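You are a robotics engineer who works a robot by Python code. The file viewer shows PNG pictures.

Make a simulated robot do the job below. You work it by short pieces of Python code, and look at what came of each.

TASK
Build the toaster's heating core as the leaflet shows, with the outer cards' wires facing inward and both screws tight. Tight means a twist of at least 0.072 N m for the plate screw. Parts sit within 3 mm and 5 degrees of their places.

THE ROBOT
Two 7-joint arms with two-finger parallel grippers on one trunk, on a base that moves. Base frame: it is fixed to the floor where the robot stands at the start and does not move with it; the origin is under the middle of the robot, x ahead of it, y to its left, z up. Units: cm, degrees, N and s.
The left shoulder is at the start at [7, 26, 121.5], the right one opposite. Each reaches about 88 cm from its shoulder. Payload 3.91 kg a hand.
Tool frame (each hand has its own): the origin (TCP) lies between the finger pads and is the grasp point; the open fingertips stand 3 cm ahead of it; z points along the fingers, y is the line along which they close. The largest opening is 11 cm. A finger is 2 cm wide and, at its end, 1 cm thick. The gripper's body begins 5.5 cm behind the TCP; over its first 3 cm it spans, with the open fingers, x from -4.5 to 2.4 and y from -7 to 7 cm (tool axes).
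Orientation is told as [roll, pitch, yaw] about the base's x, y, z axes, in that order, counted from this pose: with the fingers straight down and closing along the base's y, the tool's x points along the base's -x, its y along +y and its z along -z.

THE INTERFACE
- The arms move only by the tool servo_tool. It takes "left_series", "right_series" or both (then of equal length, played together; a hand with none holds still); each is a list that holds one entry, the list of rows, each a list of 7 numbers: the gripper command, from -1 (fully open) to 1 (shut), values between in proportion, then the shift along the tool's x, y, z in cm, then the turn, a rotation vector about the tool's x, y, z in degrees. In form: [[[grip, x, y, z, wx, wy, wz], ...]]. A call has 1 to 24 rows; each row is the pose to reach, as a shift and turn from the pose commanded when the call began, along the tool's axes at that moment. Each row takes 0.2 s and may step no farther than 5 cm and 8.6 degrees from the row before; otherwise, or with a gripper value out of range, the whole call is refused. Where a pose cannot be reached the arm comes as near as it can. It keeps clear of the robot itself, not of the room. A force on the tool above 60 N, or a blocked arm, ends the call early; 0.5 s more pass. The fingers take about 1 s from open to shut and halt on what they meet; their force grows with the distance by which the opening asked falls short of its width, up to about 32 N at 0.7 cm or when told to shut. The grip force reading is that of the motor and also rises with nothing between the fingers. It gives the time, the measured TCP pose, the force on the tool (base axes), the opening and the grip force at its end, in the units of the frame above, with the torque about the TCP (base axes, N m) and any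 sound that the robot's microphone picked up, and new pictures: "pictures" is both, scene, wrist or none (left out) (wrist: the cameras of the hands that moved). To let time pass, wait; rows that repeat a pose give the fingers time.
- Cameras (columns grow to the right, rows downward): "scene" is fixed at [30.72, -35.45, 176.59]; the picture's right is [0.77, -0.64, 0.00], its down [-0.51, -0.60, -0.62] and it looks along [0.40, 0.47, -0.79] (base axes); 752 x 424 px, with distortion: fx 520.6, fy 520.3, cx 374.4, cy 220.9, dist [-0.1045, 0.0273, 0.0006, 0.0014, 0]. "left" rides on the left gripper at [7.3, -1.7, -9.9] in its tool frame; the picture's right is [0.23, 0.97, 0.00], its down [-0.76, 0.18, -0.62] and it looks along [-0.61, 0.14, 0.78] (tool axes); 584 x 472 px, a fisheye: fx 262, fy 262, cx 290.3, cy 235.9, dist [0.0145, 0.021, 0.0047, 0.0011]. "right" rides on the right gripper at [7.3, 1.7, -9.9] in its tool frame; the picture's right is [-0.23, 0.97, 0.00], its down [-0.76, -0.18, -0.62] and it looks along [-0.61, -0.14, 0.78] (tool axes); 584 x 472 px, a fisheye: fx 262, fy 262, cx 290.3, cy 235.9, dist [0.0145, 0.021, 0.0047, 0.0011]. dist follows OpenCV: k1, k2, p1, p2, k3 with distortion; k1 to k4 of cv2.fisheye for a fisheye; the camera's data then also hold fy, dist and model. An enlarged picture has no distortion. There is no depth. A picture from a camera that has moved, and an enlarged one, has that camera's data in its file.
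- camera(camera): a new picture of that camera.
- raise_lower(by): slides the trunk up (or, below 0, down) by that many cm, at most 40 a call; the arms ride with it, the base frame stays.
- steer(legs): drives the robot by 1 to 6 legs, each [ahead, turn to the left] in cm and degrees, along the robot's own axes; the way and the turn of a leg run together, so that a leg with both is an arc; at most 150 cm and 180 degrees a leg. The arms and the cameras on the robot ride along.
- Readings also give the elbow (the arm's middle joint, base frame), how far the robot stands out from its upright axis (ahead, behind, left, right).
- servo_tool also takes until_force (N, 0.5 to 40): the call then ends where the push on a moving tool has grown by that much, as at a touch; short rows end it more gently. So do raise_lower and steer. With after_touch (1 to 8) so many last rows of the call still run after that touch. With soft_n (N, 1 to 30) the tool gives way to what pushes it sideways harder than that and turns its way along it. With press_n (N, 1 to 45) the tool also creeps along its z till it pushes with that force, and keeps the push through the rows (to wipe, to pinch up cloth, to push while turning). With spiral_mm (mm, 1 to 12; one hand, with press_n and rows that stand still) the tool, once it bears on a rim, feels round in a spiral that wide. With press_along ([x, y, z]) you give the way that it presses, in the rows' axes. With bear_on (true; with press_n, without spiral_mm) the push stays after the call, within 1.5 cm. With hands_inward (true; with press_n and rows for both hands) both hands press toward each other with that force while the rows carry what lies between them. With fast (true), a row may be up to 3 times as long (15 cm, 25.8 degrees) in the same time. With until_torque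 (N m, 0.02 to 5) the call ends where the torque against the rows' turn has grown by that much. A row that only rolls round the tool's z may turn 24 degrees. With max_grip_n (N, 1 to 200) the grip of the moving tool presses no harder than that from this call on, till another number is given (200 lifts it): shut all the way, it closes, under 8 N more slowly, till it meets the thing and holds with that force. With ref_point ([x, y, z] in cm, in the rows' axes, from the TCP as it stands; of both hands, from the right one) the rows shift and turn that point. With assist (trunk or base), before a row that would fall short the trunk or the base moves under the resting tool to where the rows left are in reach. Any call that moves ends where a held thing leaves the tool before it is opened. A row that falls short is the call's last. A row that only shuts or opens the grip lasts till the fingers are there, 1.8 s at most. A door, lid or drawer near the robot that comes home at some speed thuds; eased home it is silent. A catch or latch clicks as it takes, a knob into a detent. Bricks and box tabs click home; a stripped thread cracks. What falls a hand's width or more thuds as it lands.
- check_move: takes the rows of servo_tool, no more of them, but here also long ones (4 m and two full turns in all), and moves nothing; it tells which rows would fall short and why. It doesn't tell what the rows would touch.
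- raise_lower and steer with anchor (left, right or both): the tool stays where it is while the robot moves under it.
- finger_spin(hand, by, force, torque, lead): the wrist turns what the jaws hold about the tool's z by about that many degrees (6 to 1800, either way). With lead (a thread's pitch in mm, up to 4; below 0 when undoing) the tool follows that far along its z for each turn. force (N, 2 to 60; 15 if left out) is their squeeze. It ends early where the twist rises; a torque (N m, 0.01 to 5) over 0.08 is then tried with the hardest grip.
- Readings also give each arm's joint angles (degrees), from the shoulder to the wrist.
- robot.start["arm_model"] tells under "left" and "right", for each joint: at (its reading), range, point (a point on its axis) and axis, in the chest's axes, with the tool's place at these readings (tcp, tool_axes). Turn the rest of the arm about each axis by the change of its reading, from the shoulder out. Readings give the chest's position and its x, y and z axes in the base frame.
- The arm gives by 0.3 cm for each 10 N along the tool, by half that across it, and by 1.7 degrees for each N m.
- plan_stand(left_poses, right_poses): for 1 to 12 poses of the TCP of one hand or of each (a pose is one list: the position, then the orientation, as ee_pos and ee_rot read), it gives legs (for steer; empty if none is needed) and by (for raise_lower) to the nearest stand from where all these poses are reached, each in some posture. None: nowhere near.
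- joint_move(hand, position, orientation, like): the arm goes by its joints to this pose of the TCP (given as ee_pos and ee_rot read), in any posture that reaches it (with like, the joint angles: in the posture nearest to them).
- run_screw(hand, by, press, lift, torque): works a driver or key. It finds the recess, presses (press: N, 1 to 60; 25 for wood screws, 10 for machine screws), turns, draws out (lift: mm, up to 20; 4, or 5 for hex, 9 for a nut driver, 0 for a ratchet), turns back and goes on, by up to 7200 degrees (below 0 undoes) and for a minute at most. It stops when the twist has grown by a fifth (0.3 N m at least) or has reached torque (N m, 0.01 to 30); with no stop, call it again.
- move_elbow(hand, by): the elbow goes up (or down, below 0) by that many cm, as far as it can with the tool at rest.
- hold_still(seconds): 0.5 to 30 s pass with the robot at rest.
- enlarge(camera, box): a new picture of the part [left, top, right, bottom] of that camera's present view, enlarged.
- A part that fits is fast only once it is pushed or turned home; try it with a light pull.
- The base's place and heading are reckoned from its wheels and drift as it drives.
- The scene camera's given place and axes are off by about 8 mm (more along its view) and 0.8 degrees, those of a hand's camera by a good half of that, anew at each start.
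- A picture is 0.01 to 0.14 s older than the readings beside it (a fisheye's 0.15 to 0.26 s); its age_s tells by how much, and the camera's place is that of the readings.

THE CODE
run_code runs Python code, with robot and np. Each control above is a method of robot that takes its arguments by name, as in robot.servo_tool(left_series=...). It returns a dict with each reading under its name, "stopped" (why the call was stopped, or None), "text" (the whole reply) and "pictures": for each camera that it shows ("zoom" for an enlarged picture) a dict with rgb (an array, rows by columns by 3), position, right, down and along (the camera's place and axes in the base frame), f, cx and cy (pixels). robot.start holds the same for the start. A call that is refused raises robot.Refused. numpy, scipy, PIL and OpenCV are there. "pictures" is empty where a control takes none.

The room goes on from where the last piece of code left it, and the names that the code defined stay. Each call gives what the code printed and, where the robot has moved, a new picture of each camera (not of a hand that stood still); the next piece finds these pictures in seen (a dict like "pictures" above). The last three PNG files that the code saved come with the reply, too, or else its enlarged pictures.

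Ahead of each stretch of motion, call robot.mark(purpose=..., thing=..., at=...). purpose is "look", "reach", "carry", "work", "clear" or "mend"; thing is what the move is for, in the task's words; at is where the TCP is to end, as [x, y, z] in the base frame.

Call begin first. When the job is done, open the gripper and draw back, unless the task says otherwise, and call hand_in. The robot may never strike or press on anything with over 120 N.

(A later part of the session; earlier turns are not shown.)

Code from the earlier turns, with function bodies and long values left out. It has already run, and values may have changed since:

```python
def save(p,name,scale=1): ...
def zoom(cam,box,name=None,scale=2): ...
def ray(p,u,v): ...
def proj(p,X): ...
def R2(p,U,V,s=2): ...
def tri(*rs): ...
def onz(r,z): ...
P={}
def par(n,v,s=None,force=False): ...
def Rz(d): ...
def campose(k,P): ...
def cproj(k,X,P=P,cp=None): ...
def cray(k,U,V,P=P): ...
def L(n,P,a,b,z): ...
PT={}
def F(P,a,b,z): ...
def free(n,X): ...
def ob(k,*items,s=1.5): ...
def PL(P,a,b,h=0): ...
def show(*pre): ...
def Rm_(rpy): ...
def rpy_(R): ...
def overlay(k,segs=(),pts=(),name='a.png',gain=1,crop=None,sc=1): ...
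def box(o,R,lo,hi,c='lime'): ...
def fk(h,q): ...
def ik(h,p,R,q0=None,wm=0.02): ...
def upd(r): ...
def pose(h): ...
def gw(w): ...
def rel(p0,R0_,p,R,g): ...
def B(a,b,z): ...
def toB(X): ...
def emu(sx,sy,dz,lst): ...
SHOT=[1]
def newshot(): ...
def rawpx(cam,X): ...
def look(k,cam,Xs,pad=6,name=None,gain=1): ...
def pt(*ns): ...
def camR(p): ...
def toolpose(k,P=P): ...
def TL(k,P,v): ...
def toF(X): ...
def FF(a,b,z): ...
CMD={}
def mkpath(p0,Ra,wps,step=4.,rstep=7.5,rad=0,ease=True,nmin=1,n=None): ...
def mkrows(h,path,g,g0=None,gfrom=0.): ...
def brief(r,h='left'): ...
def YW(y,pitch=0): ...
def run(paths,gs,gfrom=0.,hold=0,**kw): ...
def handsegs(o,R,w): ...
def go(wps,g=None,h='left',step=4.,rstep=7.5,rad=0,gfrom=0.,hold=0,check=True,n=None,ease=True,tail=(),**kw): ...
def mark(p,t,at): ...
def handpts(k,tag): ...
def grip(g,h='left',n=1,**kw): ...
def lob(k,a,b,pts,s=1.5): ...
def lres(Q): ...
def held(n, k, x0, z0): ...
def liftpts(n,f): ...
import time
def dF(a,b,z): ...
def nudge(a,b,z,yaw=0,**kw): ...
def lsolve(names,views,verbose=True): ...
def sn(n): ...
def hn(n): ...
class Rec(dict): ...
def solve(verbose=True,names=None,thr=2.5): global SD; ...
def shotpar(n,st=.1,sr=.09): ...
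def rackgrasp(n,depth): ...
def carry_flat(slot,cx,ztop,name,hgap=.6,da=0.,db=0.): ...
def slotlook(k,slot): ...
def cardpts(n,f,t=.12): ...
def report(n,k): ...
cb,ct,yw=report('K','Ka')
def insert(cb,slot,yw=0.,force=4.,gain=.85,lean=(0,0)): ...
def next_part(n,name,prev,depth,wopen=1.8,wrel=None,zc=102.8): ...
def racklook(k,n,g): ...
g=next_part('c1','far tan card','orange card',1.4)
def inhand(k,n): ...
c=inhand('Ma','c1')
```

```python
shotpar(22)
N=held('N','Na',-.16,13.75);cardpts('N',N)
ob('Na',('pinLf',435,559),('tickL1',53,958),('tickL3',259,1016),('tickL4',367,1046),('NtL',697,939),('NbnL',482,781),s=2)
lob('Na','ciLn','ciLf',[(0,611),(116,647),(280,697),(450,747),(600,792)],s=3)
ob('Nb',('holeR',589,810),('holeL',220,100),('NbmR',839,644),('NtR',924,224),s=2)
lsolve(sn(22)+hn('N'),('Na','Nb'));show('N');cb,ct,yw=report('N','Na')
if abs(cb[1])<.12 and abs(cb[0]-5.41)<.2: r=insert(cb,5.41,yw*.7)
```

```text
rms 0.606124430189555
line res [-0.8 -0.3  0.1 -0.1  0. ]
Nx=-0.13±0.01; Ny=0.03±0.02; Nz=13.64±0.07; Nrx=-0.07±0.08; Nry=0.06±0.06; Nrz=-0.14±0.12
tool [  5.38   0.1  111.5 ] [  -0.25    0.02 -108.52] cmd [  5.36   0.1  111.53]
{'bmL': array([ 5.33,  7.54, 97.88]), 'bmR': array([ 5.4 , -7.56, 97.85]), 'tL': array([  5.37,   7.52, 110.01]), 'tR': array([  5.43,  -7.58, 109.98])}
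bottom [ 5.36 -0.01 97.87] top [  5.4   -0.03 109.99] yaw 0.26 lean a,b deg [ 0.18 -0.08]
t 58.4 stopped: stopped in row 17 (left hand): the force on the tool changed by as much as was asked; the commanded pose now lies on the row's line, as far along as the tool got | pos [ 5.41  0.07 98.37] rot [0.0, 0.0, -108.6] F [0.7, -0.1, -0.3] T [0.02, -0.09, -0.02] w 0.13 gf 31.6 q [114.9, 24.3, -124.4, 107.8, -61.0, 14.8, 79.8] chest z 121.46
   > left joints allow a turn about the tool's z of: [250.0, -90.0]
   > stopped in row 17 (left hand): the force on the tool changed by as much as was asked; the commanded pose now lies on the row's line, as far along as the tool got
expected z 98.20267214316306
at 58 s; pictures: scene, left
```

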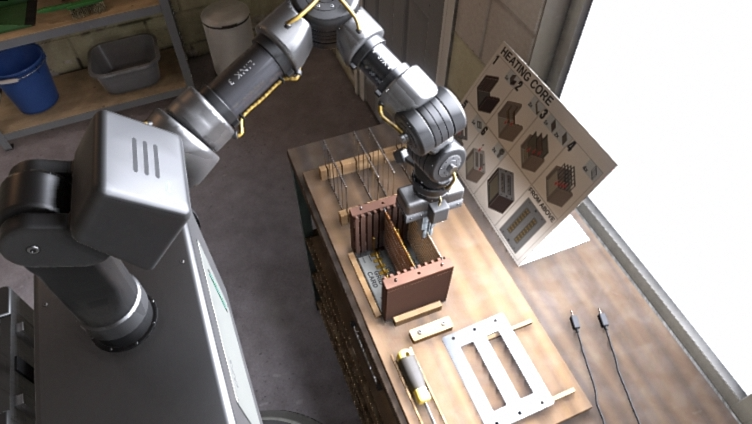

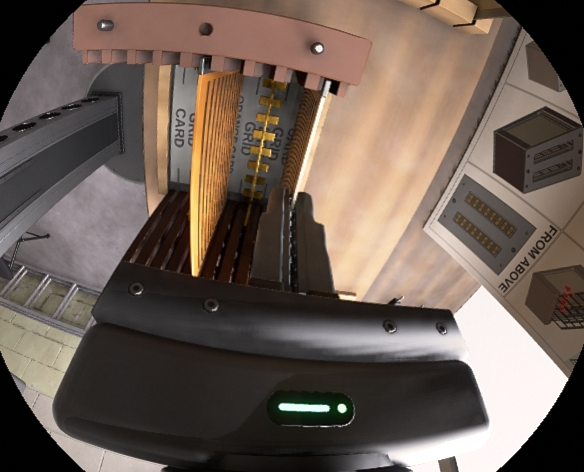

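```python
print(toF(PT['c2R'](P)),toF(PT['c2L'](P)))
X=FF(16.77,31.6,95.74)
for i in range(3): P[f'c2L_{i}']=X[i]
g=next_part('c2','near tan card','far tan card',1.5)
racklook('O','c2',g)
```

```text
[16.81 16.5  95.71] [16.92 31.82 95.48]
t 58.9 stopped: None | pos [ 5.41  0.15 98.34] rot [-0.1, 0.0, -108.7] F [-0.6, 0.7, -0.4] T [-0.04, 0.04, 0.02] w 1.86 gf 0.1 q [114.9, 24.4, -124.4, 108.0, -61.0, 14.6, 80.0] chest z 121.46
   > left_mean force: [0.43, -0.3, 0.36]
   > right_mean force: [-0.58, -0.14, -0.01]
   > left joints allow a turn about the tool's z of: [250.0, -90.0]
t 61.8 stopped: None | pos [16.83 23.89 96.91] rot [-0.2, -0.1, -108.6] F [1.1, -0.6, -0.2] T [0.0, -0.03, 0.01] w 1.86 gf 0.0 q [107.2, 33.9, -132.2, 61.6, -67.6, 27.7, 27.4] chest z 121.44
   > left joints allow a turn about the tool's z of: [200.0, -150.0]
[16.79 24.05 97.05] [25]
at 62 s; pictures: scene, left, a.png, b.png
```

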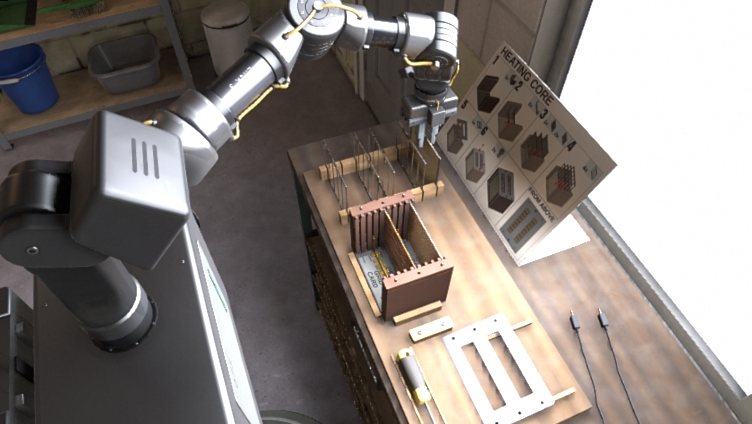

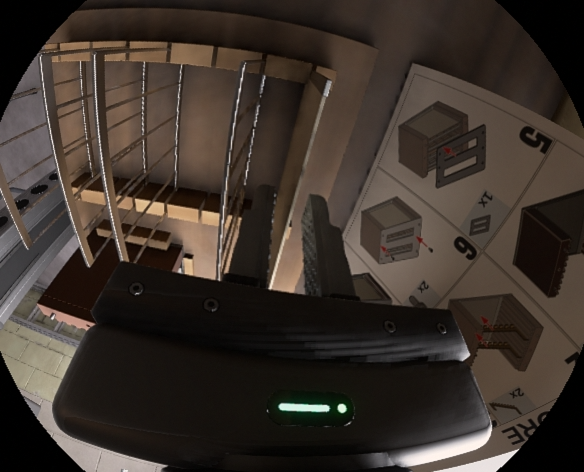

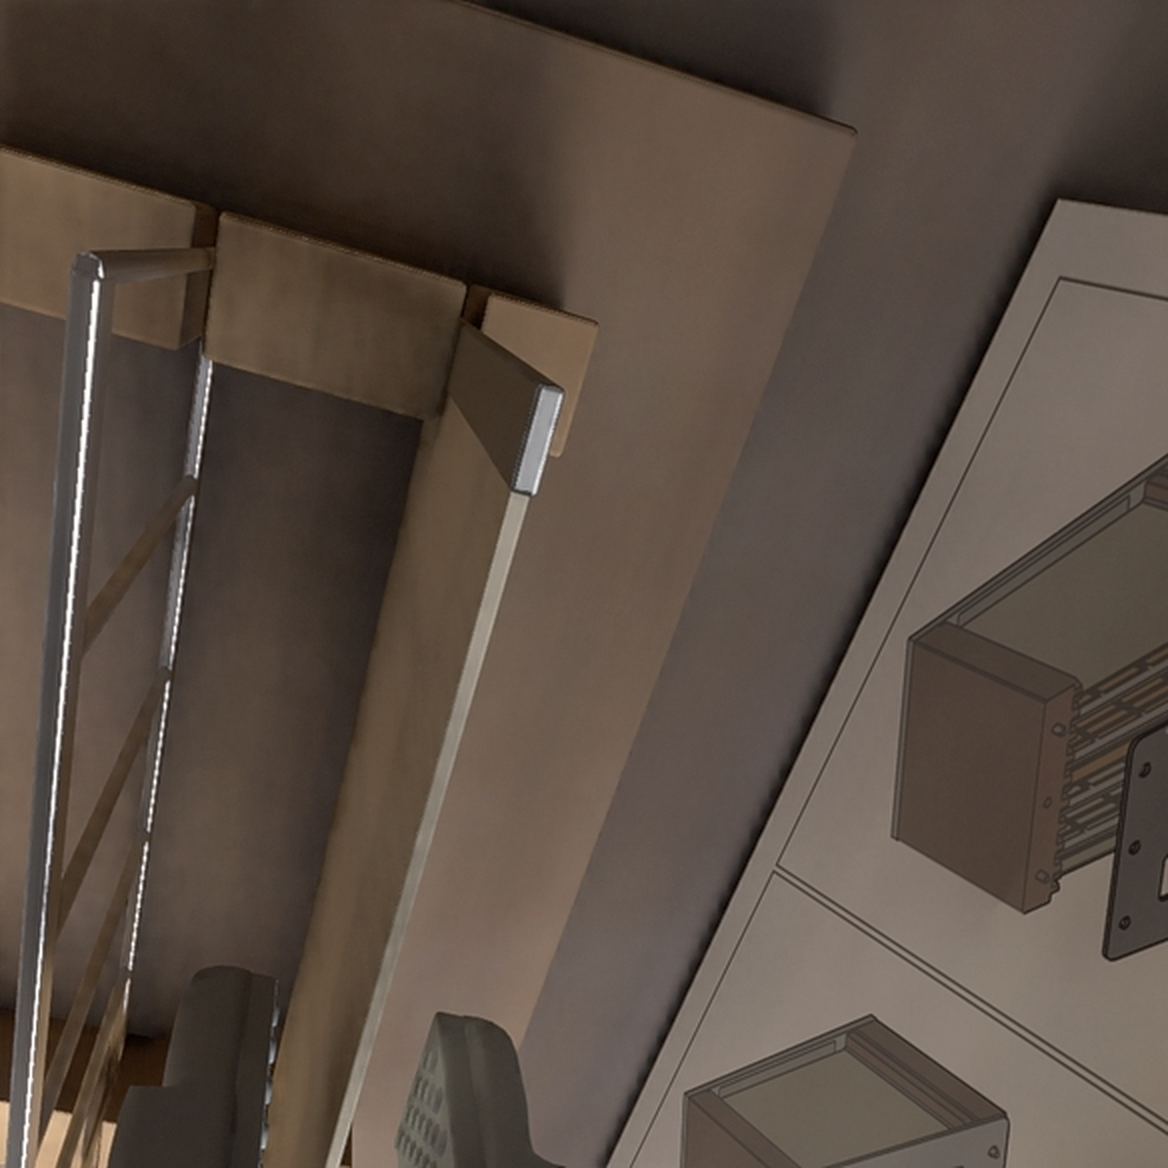

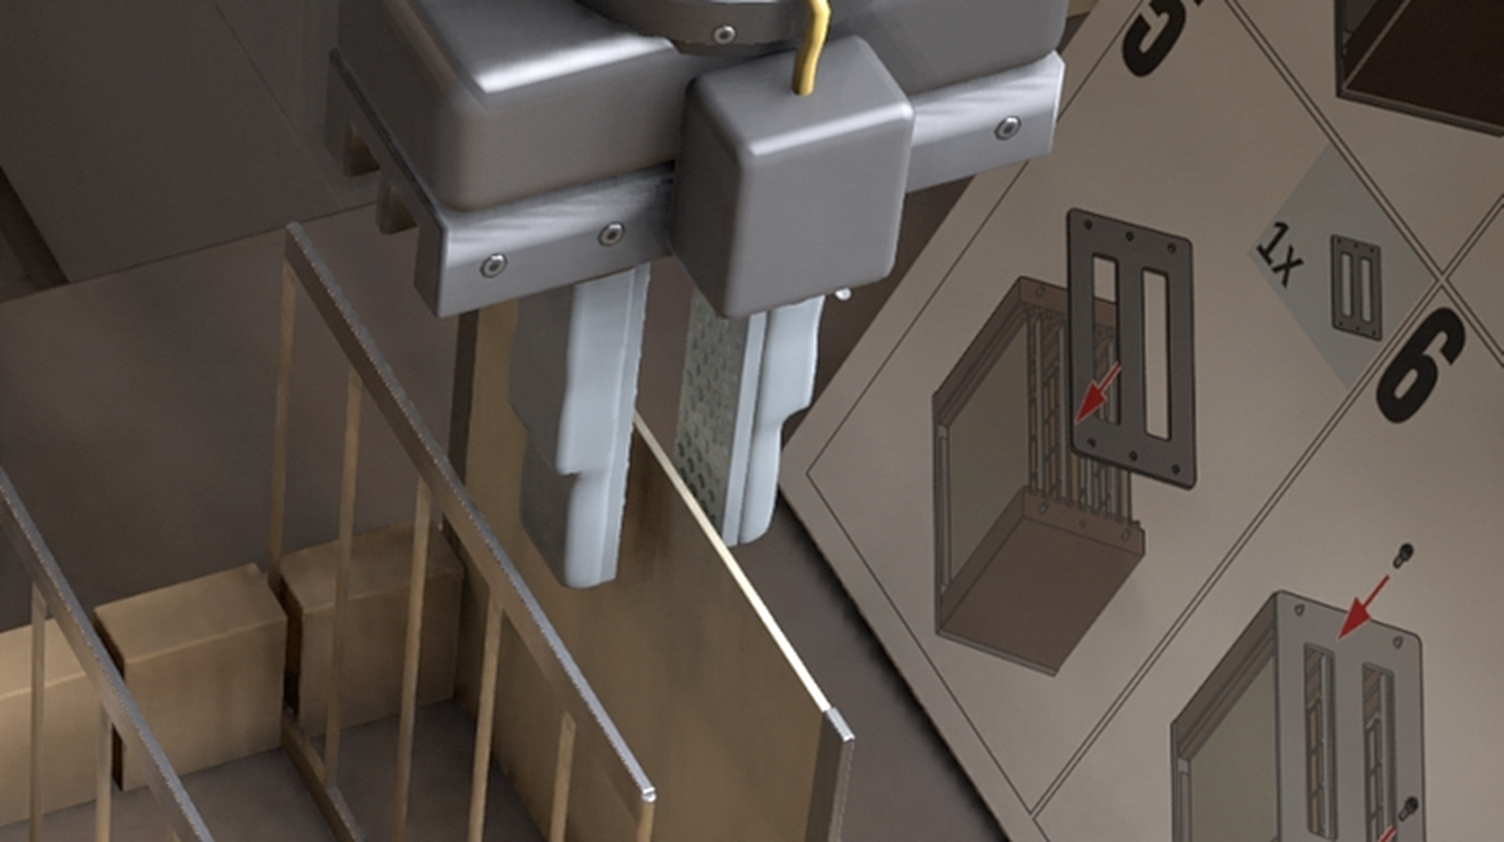

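```python
shotpar(25)
ob('Oa',('c2L',552,386),('g4L',88,256),s=3)
handpts('Oa','hO')
ob('Ob',('hOa',494,266),('hOb',611,233),('hOd',1008,127),('c2R',848,740),('g4R',649,796),('g4L',293,226),s=2)
solve(False)
c=inhand('Oa','c2')
if abs(c[1])<.2:
    r=grip(1.)
    if .08<r['left_width']<.3 and np.linalg.norm(r['left_contact_force'])<4:
        r=carry_flat(-5.41,c[0],c[2],'near tan card',hgap=.6,da=0,db=-.04);time.sleep(.4)
        slotlook('Q',-5.41)
```

```text
rms 0.6948352683296618
[16.88 24.19 96.79] [  -0.06    0.05 -108.64] cmd [16.79 24.07 97.05]
[ 7.48 -0.02  1.15] [-7.69 -0.07  1.09] [-0.1  -0.04  1.12]
t 62.5 stopped: None | pos [16.84 24.04 97.08] rot [-0.2, -0.1, -108.6] F [-0.1, -0.4, 0.3] T [-0.02, 0.0, 0.02] w 0.11 gf 31.9 q [107.3, 33.9, -132.2, 61.6, -67.7, 27.7, 27.4] chest z 121.44
   > left_mean force: [0.08, -0.02, 0.05]
   > right_mean force: [-0.02, -0.31, -0.12]
   > left joints allow a turn about the tool's z of: [200.0, -150.0]
t 66.1 stopped: None | pos [ -5.14   0.03 110.61] rot [-0.1, -0.1, -108.6] F [0.4, -0.4, 0.1] T [0.01, 0.05, -0.01] w 0.11 gf 32.5 q [133.1, 30.7, -114.6, 130.7, -65.3, 27.1, 97.4] chest z 121.48
   > left joints allow a turn about the tool's z of: [270.0, -70.0]
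[ -5.41   0.06 110.9 ] [27]
at 66 s; pictures: scene, left, a.png, b.png
```

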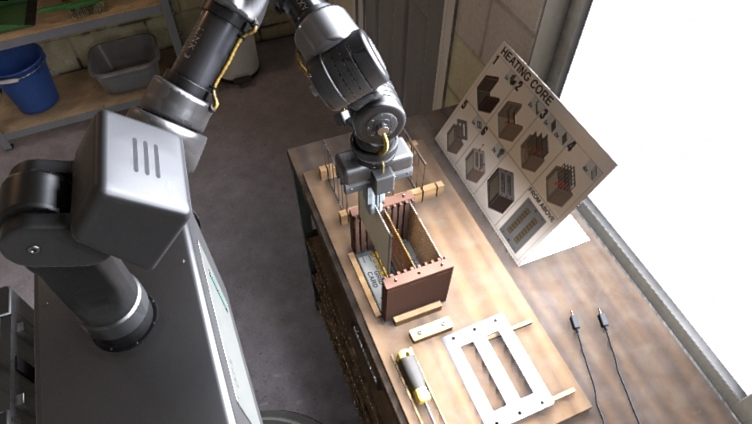

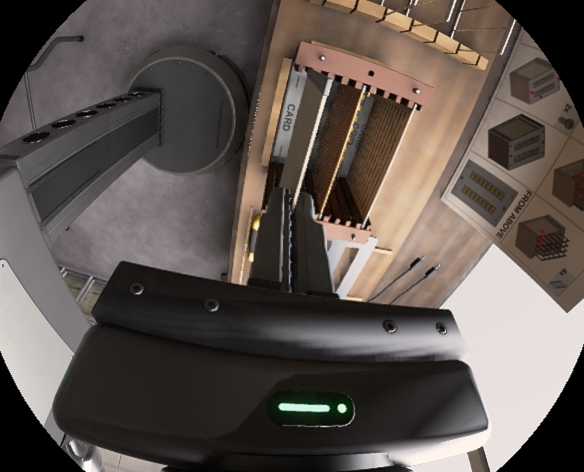

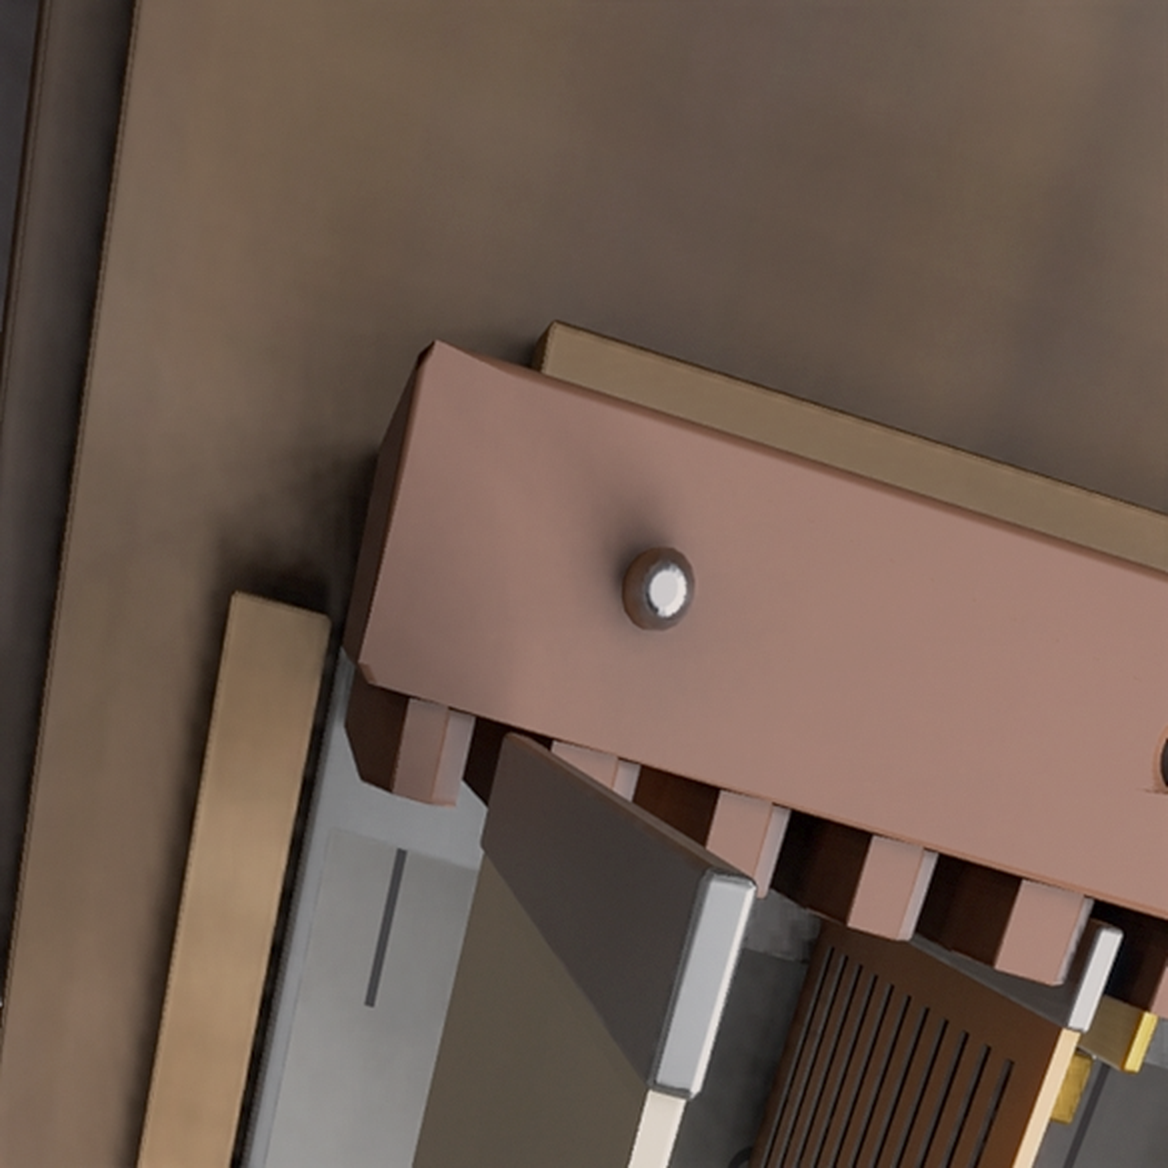

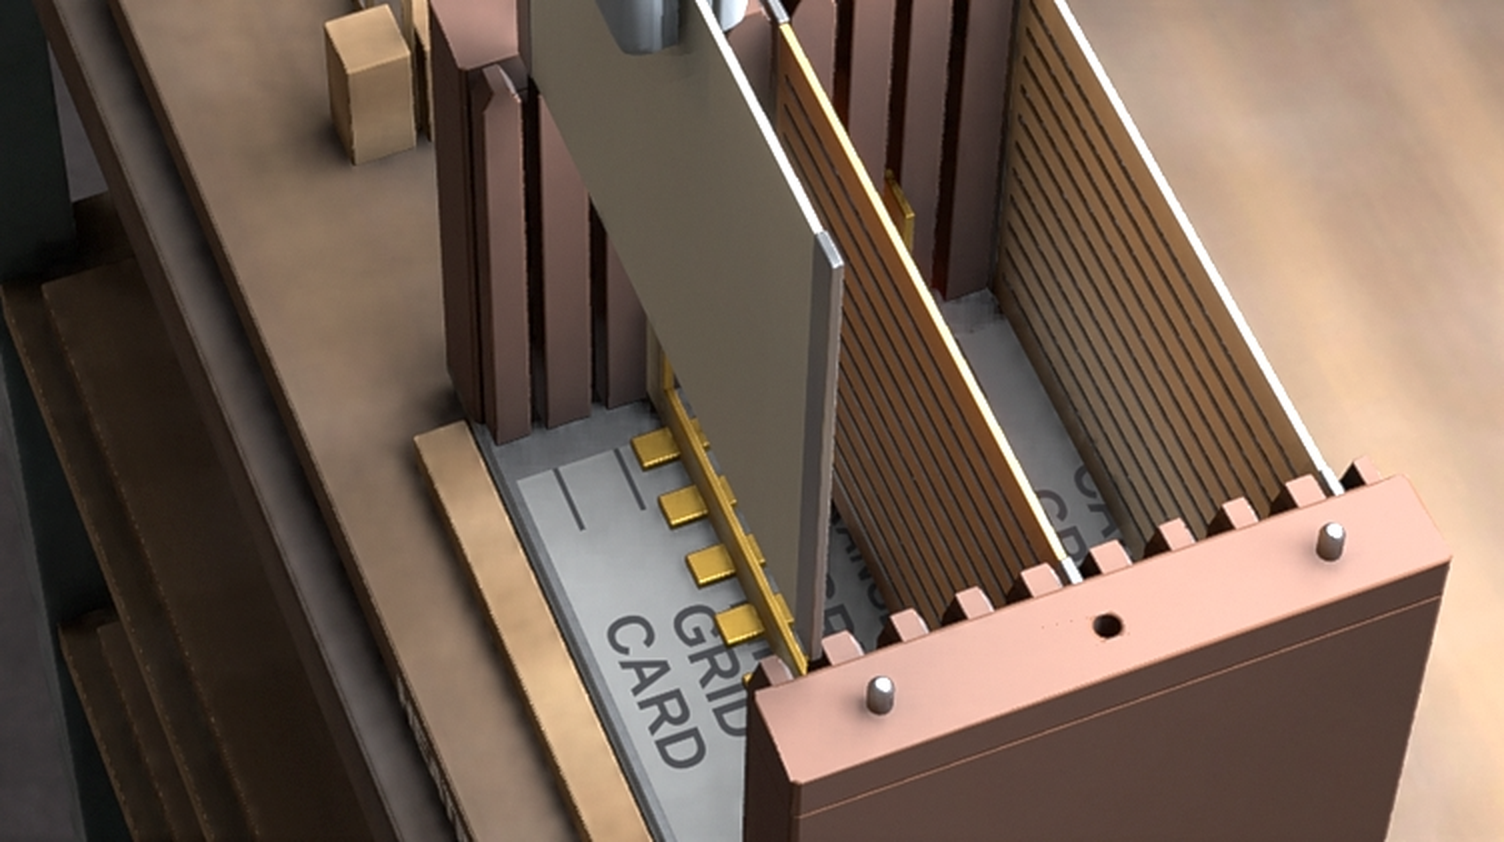

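```python
shotpar(27)
Q_=held('Q','Qa',-.1,13.22);cardpts('Q',Q_)
ob('Qa',('pinLn',665,590),('tickL-4',370,1006),('QtL',731,876),('QbnL',506,733),s=2)
lob('Qa','ciLn','ciLf',[(410,697),(555,739),(720,788),(873,834),(1022,878),(1160,918)],s=3)
ob('Qb',('holeR',1107,626),('QbmR',816,657),('QtR',837,267),s=2)
lsolve(sn(27)+hn('Q'),('Qa','Qb'));show('Q');cb,ct,yw=report('Q','Qa')
if abs(cb[1])<.12 and abs(cb[0]+5.41)<.25: r=insert(cb,-5.41,yw*.7)
```

```text
rms 0.3468157568102447
line res [-0.1 -0.4 -0.3  0.   0.  -0.2]
Qx=-0.03±0.01; Qy=-0.01±0.02; Qz=13.25±0.07; Qrx=0.00±0.08; Qry=0.04±0.06; Qrz=-0.02±0.11
tool [ -5.23   0.09 110.49] [  -0.07    0.03 -108.62] cmd [ -5.41   0.06 110.9 ]
{'bmL': array([-5.26,  7.63, 97.25]), 'bmR': array([-5.25, -7.48, 97.23]), 'tL': array([ -5.24,   7.61, 109.41]), 'tR': array([ -5.23,  -7.5 , 109.39])}
bottom [-5.25  0.07 97.24] top [ -5.24   0.06 109.4 ] yaw 0.05 lean a,b deg [ 0.07 -0.07]
t 72.7 stopped: stopped in row 17 (left hand): the force on the tool changed by as much as was asked; the commanded pose now lies on the row's line, as far along as the tool got | pos [-5.3   0.12 98.  ] rot [-0.1, 0.0, -108.8] F [-0.2, 0.0, 1.0] T [-0.02, -0.01, -0.01] w 0.11 gf 31.7 q [115.7, 28.4, -120.4, 132.5, -62.3, 5.5, 98.8] chest z 121.47
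   > left joints allow a turn about the tool's z of: [270.0, -70.0]
   > stopped in row 17 (left hand): the force on the tool changed by as much as was asked; the commanded pose now lies on the row's line, as far along as the tool got
expected z 98.19670661717524
at 73 s; pictures: scene, left
```

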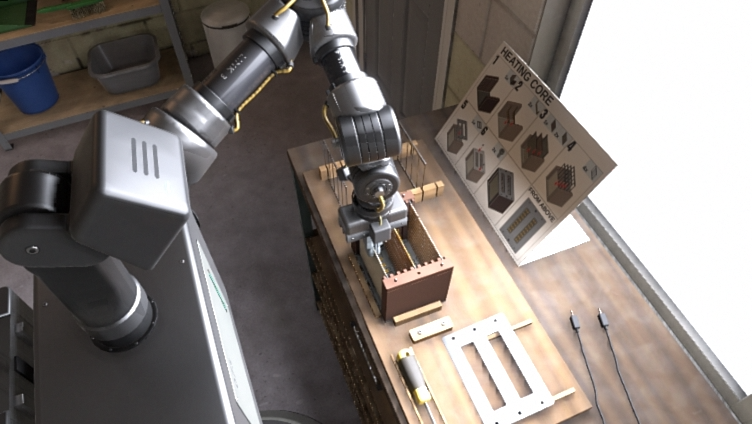

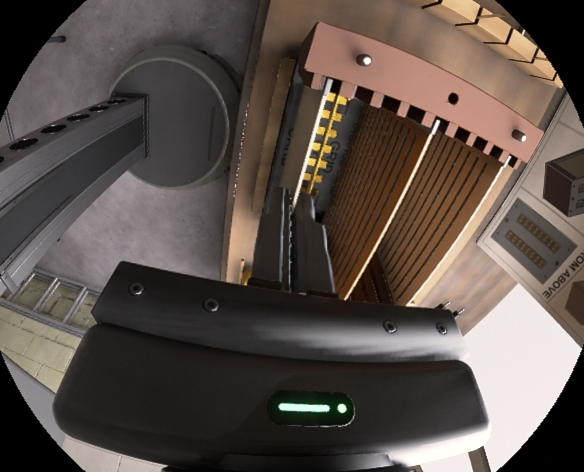

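```python
def rackgrasp(n,depth):
    c=(PT[n+'R'](P)+PT[n+'L'](P))/2;c[2]=c[2]-depth+3
    return c
pc,Ra=CMD['left'];pc[2]=P['Zf']+P['Qz']+.06;CMD['left']=(pc,Ra);print(pc[2])
g=next_part('g1','first grid','near tan card',.8,wopen=1.6)
racklook('S','g1',g)
```

```text
97.84903151435698
t 73.2 stopped: None | pos [-5.51  0.03 97.91] rot [-0.1, 0.0, -108.8] F [-0.2, 0.6, 0.2] T [0.01, -0.02, 0.0] w 1.63 gf 0.1 q [115.7, 28.4, -120.4, 132.7, -62.3, 5.4, 98.9] chest z 121.47
   > left_mean force: [0.02, -0.01, -0.22]
   > right_mean force: [0.2, -0.1, -0.19]
   > left joints allow a turn about the tool's z of: [270.0, -70.0]
t 76.1 stopped: None | pos [-4.6  23.9  98.03] rot [-0.1, 0.0, -108.8] F [0.5, 0.7, -0.3] T [0.0, -0.01, 0.0] w 1.63 gf 0.1 q [126.5, 63.5, -134.0, 120.3, -73.4, 8.2, 51.4] chest z 121.36
   > left joints allow a turn about the tool's z of: [220.0, -120.0]
[-4.81 24.05 97.85] [30]
at 76 s; pictures: scene, left, a.png, b.png
```

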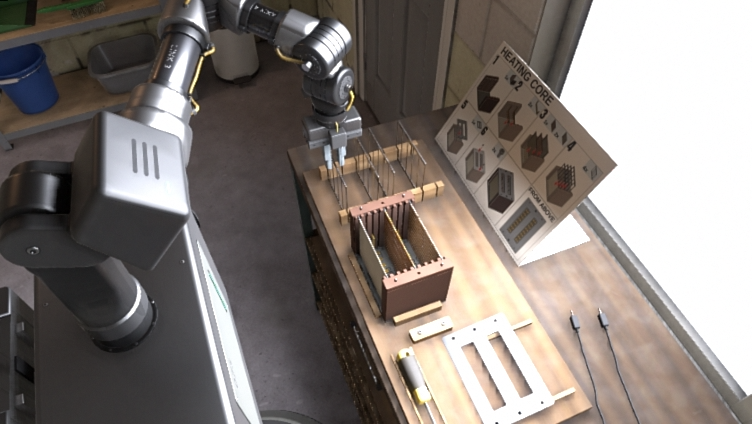

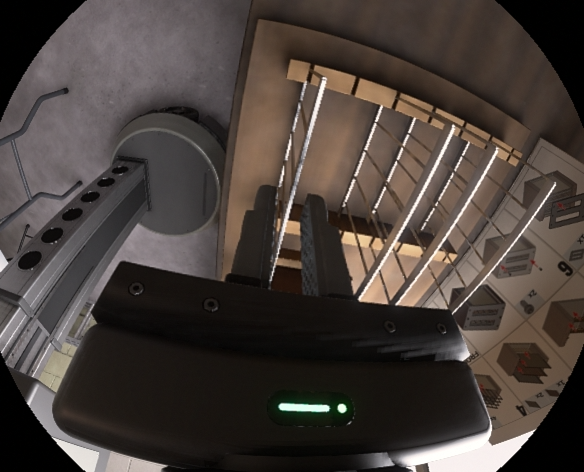

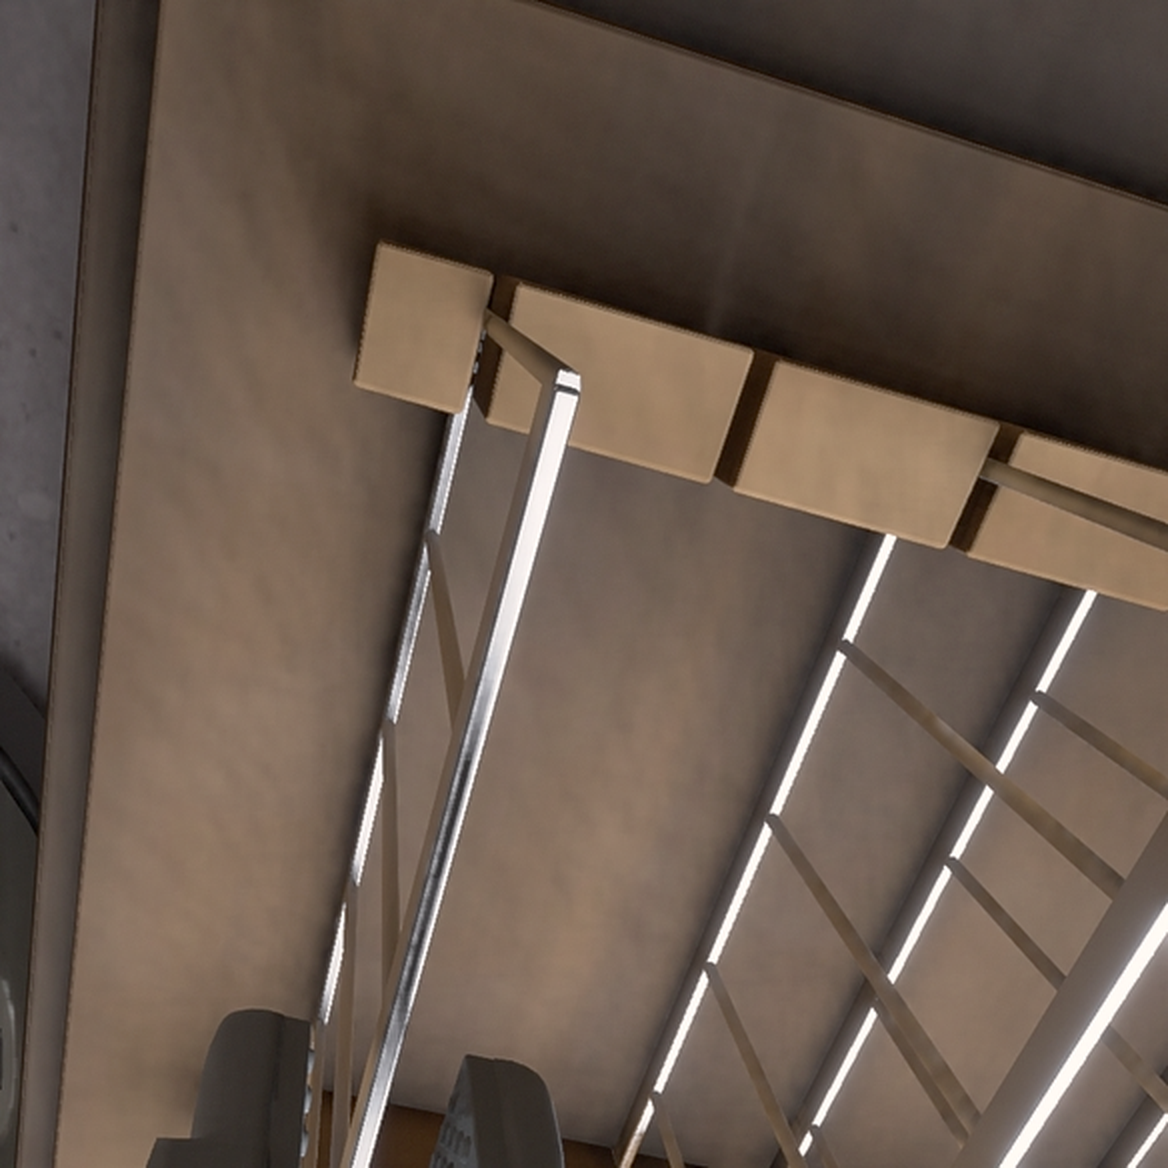

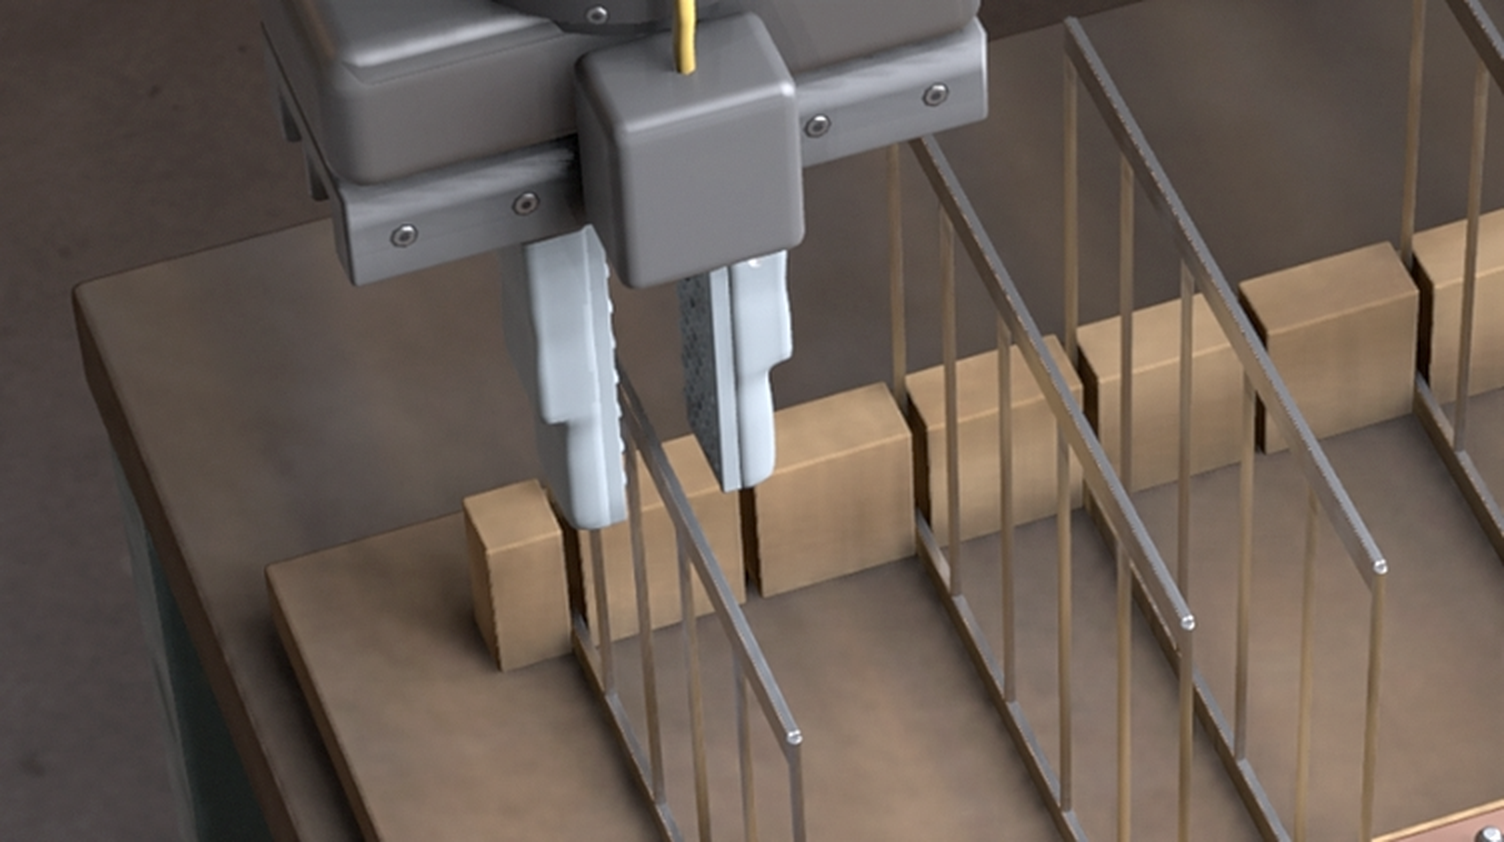

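```python
shotpar(30)
ob('Sa',('g1L',569,374),s=3)
handpts('Sa','hS');PT['tipS']=lambda P:TL('Sa',P,[-P['fw'],.81,P['fz']])
ob('Sb',('hSa',404,235),('hSb',525,203),('hSd',935,94),('tipS',725,493),('g1R',795,738),('g2R',1187,623),('g3R',1381,567),('g3L',1071,19),s=2)
solve(False)
c=inhand('Sa','g1')
if abs(c[1])<.25 and c[2]<2.5:
    r=grip(1.)
    if .08<r['left_width']<.3 and np.linalg.norm(r['left_contact_force'])<4:
        r=carry_flat(-4.01,c[0],c[2],'first grid',hgap=.75,da=-.08,db=-.04);time.sleep(.4)
        slotlook('T',-4.01)
```

```text
rms 0.687456677162484
[-4.71 24.12 97.98] [  -0.01   -0.07 -108.67] cmd [-4.81 24.04 97.85]
[ 7.47 -0.08  2.33] [-7.55 -0.12  2.31] [-0.04 -0.1   2.32]
t 76.6 stopped: None | pos [-4.58 23.88 98.03] rot [-0.1, 0.0, -108.8] F [0.0, 0.2, -0.2] T [0.0, -0.01, 0.0] w 0.13 gf 31.7 q [126.5, 63.5, -133.9, 120.3, -73.4, 8.2, 51.4] chest z 121.36
   > left_mean force: [0.01, 0.09, 0.19]
   > right_mean force: [0.32, 0.07, -0.07]
   > left joints allow a turn about the tool's z of: [220.0, -120.0]
t 79.9 stopped: None | pos [ -3.97   0.01 112.29] rot [-0.2, 0.0, -108.8] F [0.5, 0.2, -0.8] T [0.0, 0.0, 0.03] w 0.12 gf 31.7 q [136.1, 29.6, -117.0, 126.8, -64.4, 30.3, 94.1] chest z 121.58
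   > left joints allow a turn about the tool's z of: [260.0, -70.0]
[ -4.09  -0.   112.26] [32]
at 80 s; pictures: scene, left, a.png, b.png
```

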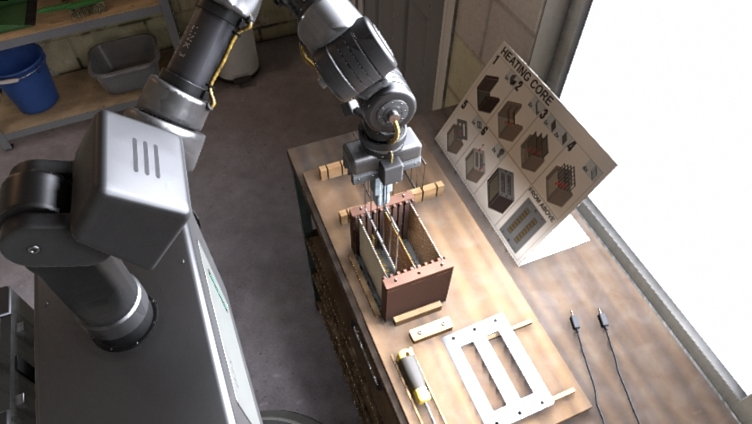

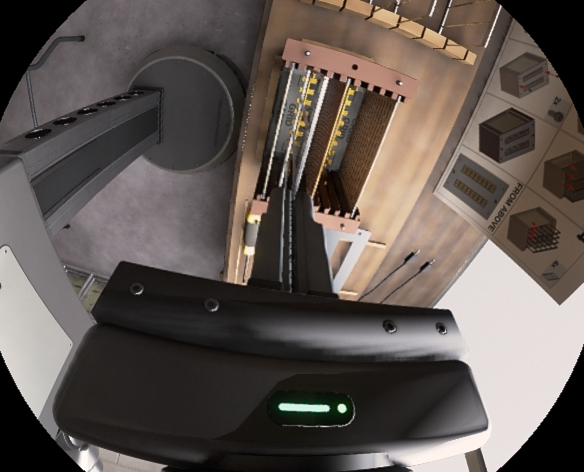

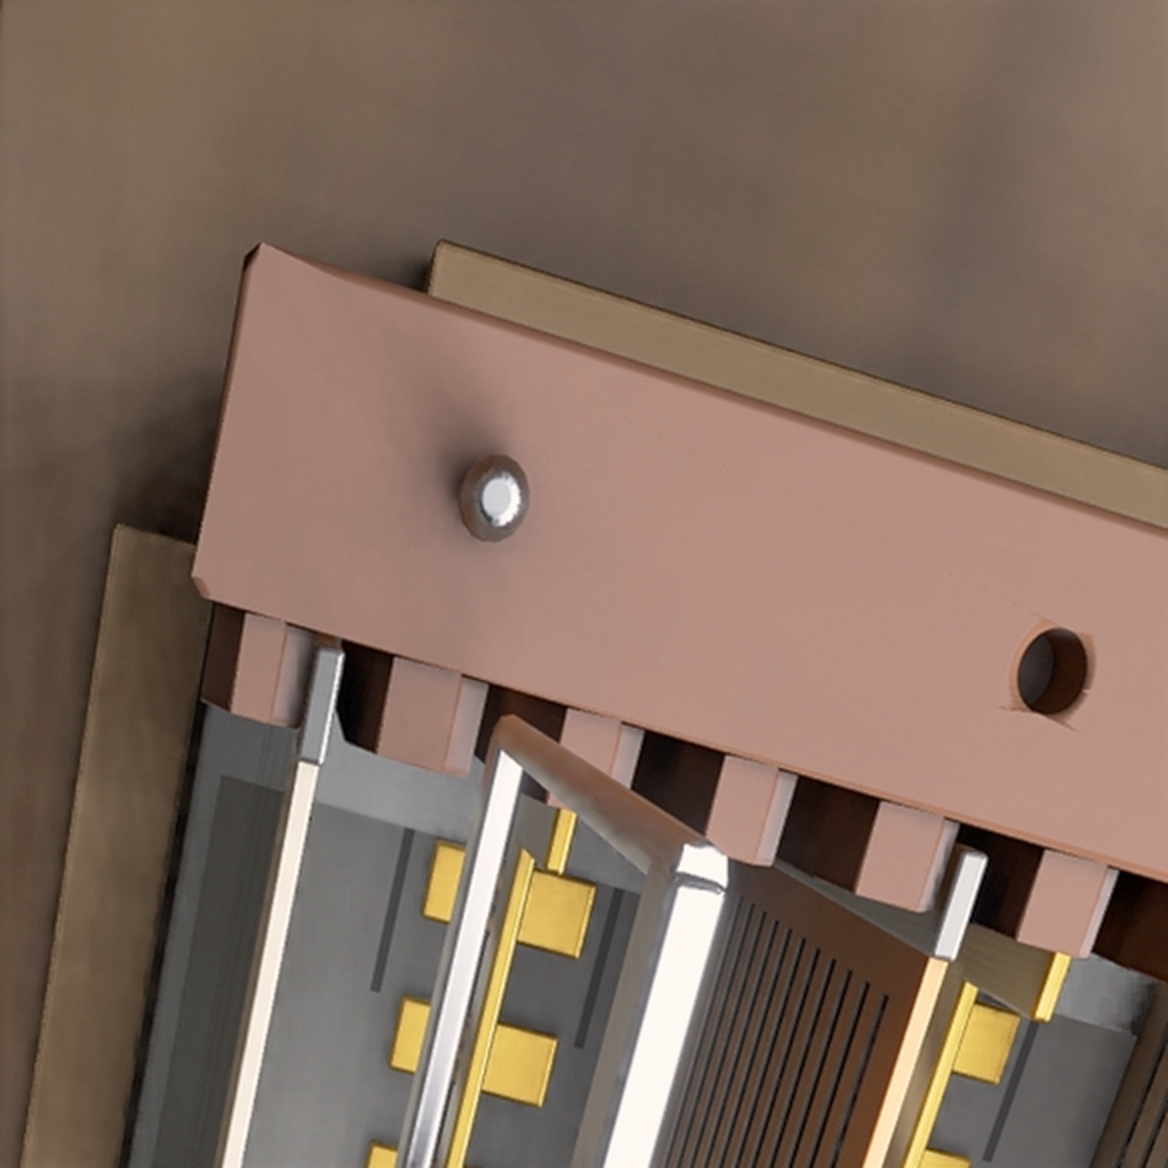

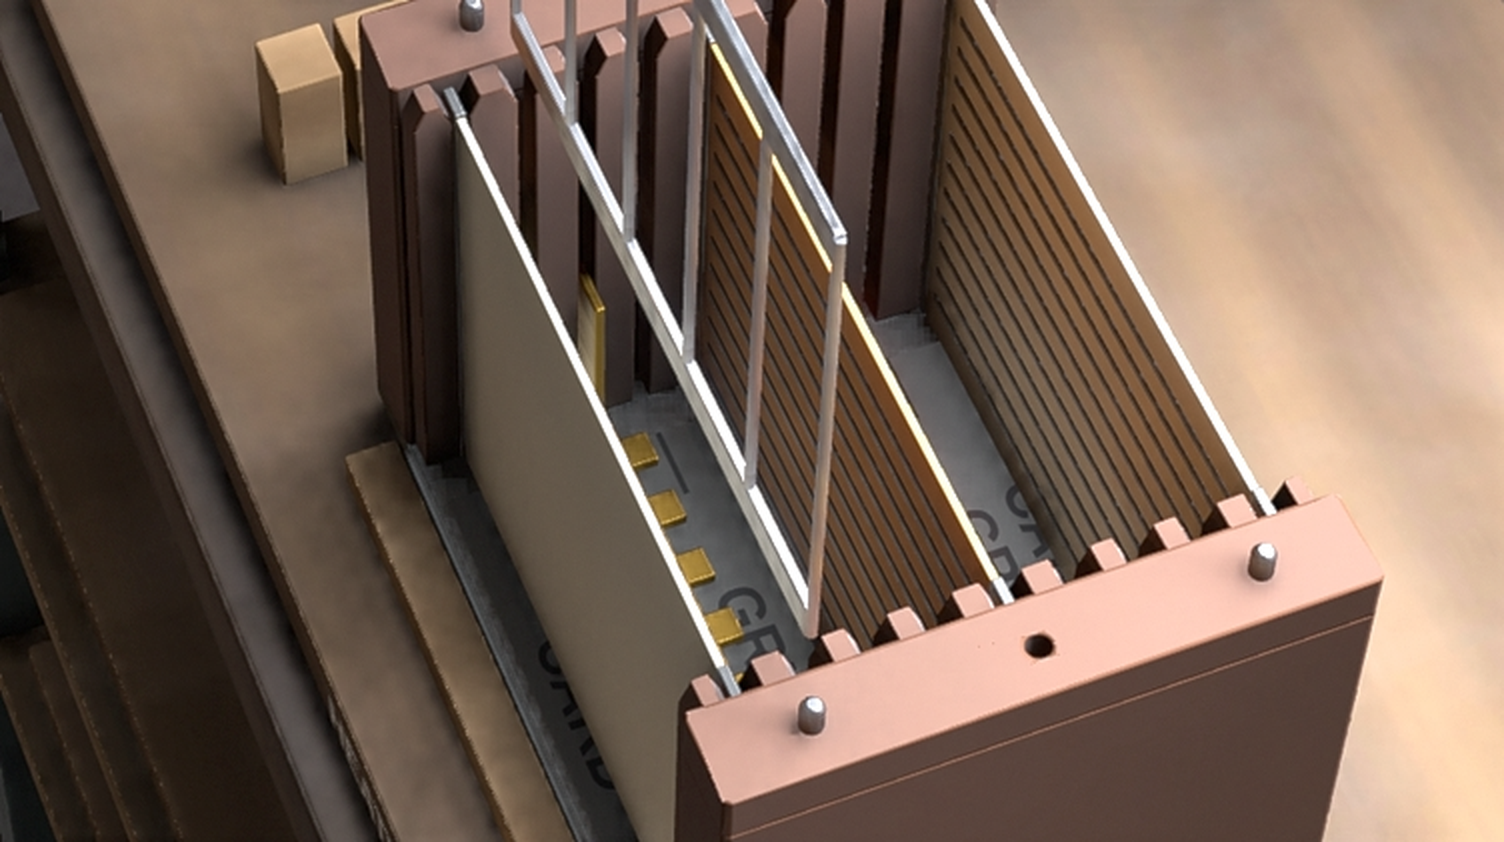

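```python
shotpar(32)
T_=held('T','Ta',-.04,14.42);cardpts('T',T_)
ob('Ta',('pinLn',498,496),('holeL',1052,670),('tickL-3',375,991),('tickL-1',579,1047),('tickL3',987,1160),('TtL',705,843),('TbmL',511,715),s=2)
lob('Ta','ciLn','ciLf',[(245,611),(395,655),(570,706),(725,753),(880,799),(1047,847)],s=3)
ob('Tb',('holeR',1040,645),('TbmR',812,638),('TtR',841,243),s=2.5)
lsolve(sn(32)+hn('T'),('Ta','Tb'));show('T');cb,ct,yw=report('T','Ta')
if abs(cb[1])<.12 and abs(cb[0]+4.01)<.25: r=insert(cb,-4.01,yw*.7,force=3.5)
```

```text
rms 0.4723968487051236
line res [ 0.1  0.  -0.2  0.2  0.3 -0.1]
Tx=-0.01±0.01; Ty=-0.01±0.02; Tz=14.35±0.06; Trx=-0.08±0.08; Try=0.05±0.06; Trz=-0.11±0.11
tool [ -4.03  -0.05 112.34] [  -0.12    0.09 -108.66] cmd [ -4.09  -0.   112.26]
{'bmL': array([-4.07,  7.53, 98.01]), 'bmR': array([-4.04, -7.58, 97.97]), 'tL': array([ -4.06,   7.5 , 110.17]), 'tR': array([ -4.03,  -7.61, 110.13])}
bottom [-4.05 -0.03 97.99] top [ -4.05  -0.06 110.15] yaw 0.1 lean a,b deg [ 0.03 -0.14]
t 86.3 stopped: stopped in row 17 (left hand): the force on the tool changed by as much as was asked; the commanded pose now lies on the row's line, as far along as the tool got | pos [-3.92 -0.07 99.17] rot [-0.2, 0.0, -108.8] F [0.0, 0.1, 0.6] T [0.0, -0.02, 0.02] w 0.12 gf 31.8 q [118.8, 27.4, -123.2, 129.5, -59.7, 8.3, 96.2] chest z 121.65
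   > left joints allow a turn about the tool's z of: [270.0, -70.0]
   > stopped in row 17 (left hand): the force on the tool changed by as much as was asked; the commanded pose now lies on the row's line, as far along as the tool got
expected z 98.82334866232759
at 86 s; pictures: scene, left
```

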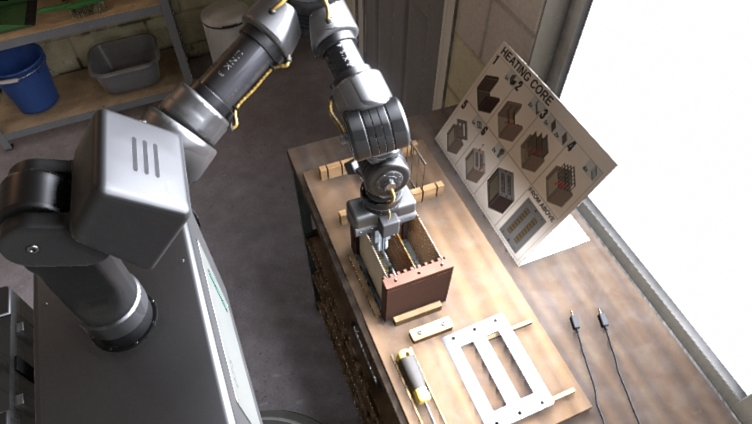

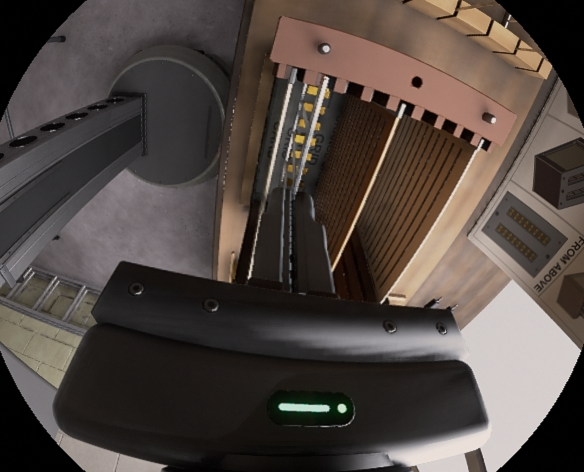

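```python
look('U1','left',[FF(-6.3,9.3,P['Zt']),FF(.5,9.3,P['Zt']),FF(-4,2,P['Zt'])],6,'a.png',1.4)
look('U2','scene',[FF(-6.5,-9,P['Zt']),FF(0,-9,P['Zt']),FF(-5,2,P['Zt']+1)],3,'b.png',1.1);print(SHOT)
```

```text
[33]
at 86 s; pictures: a.png, b.png
```

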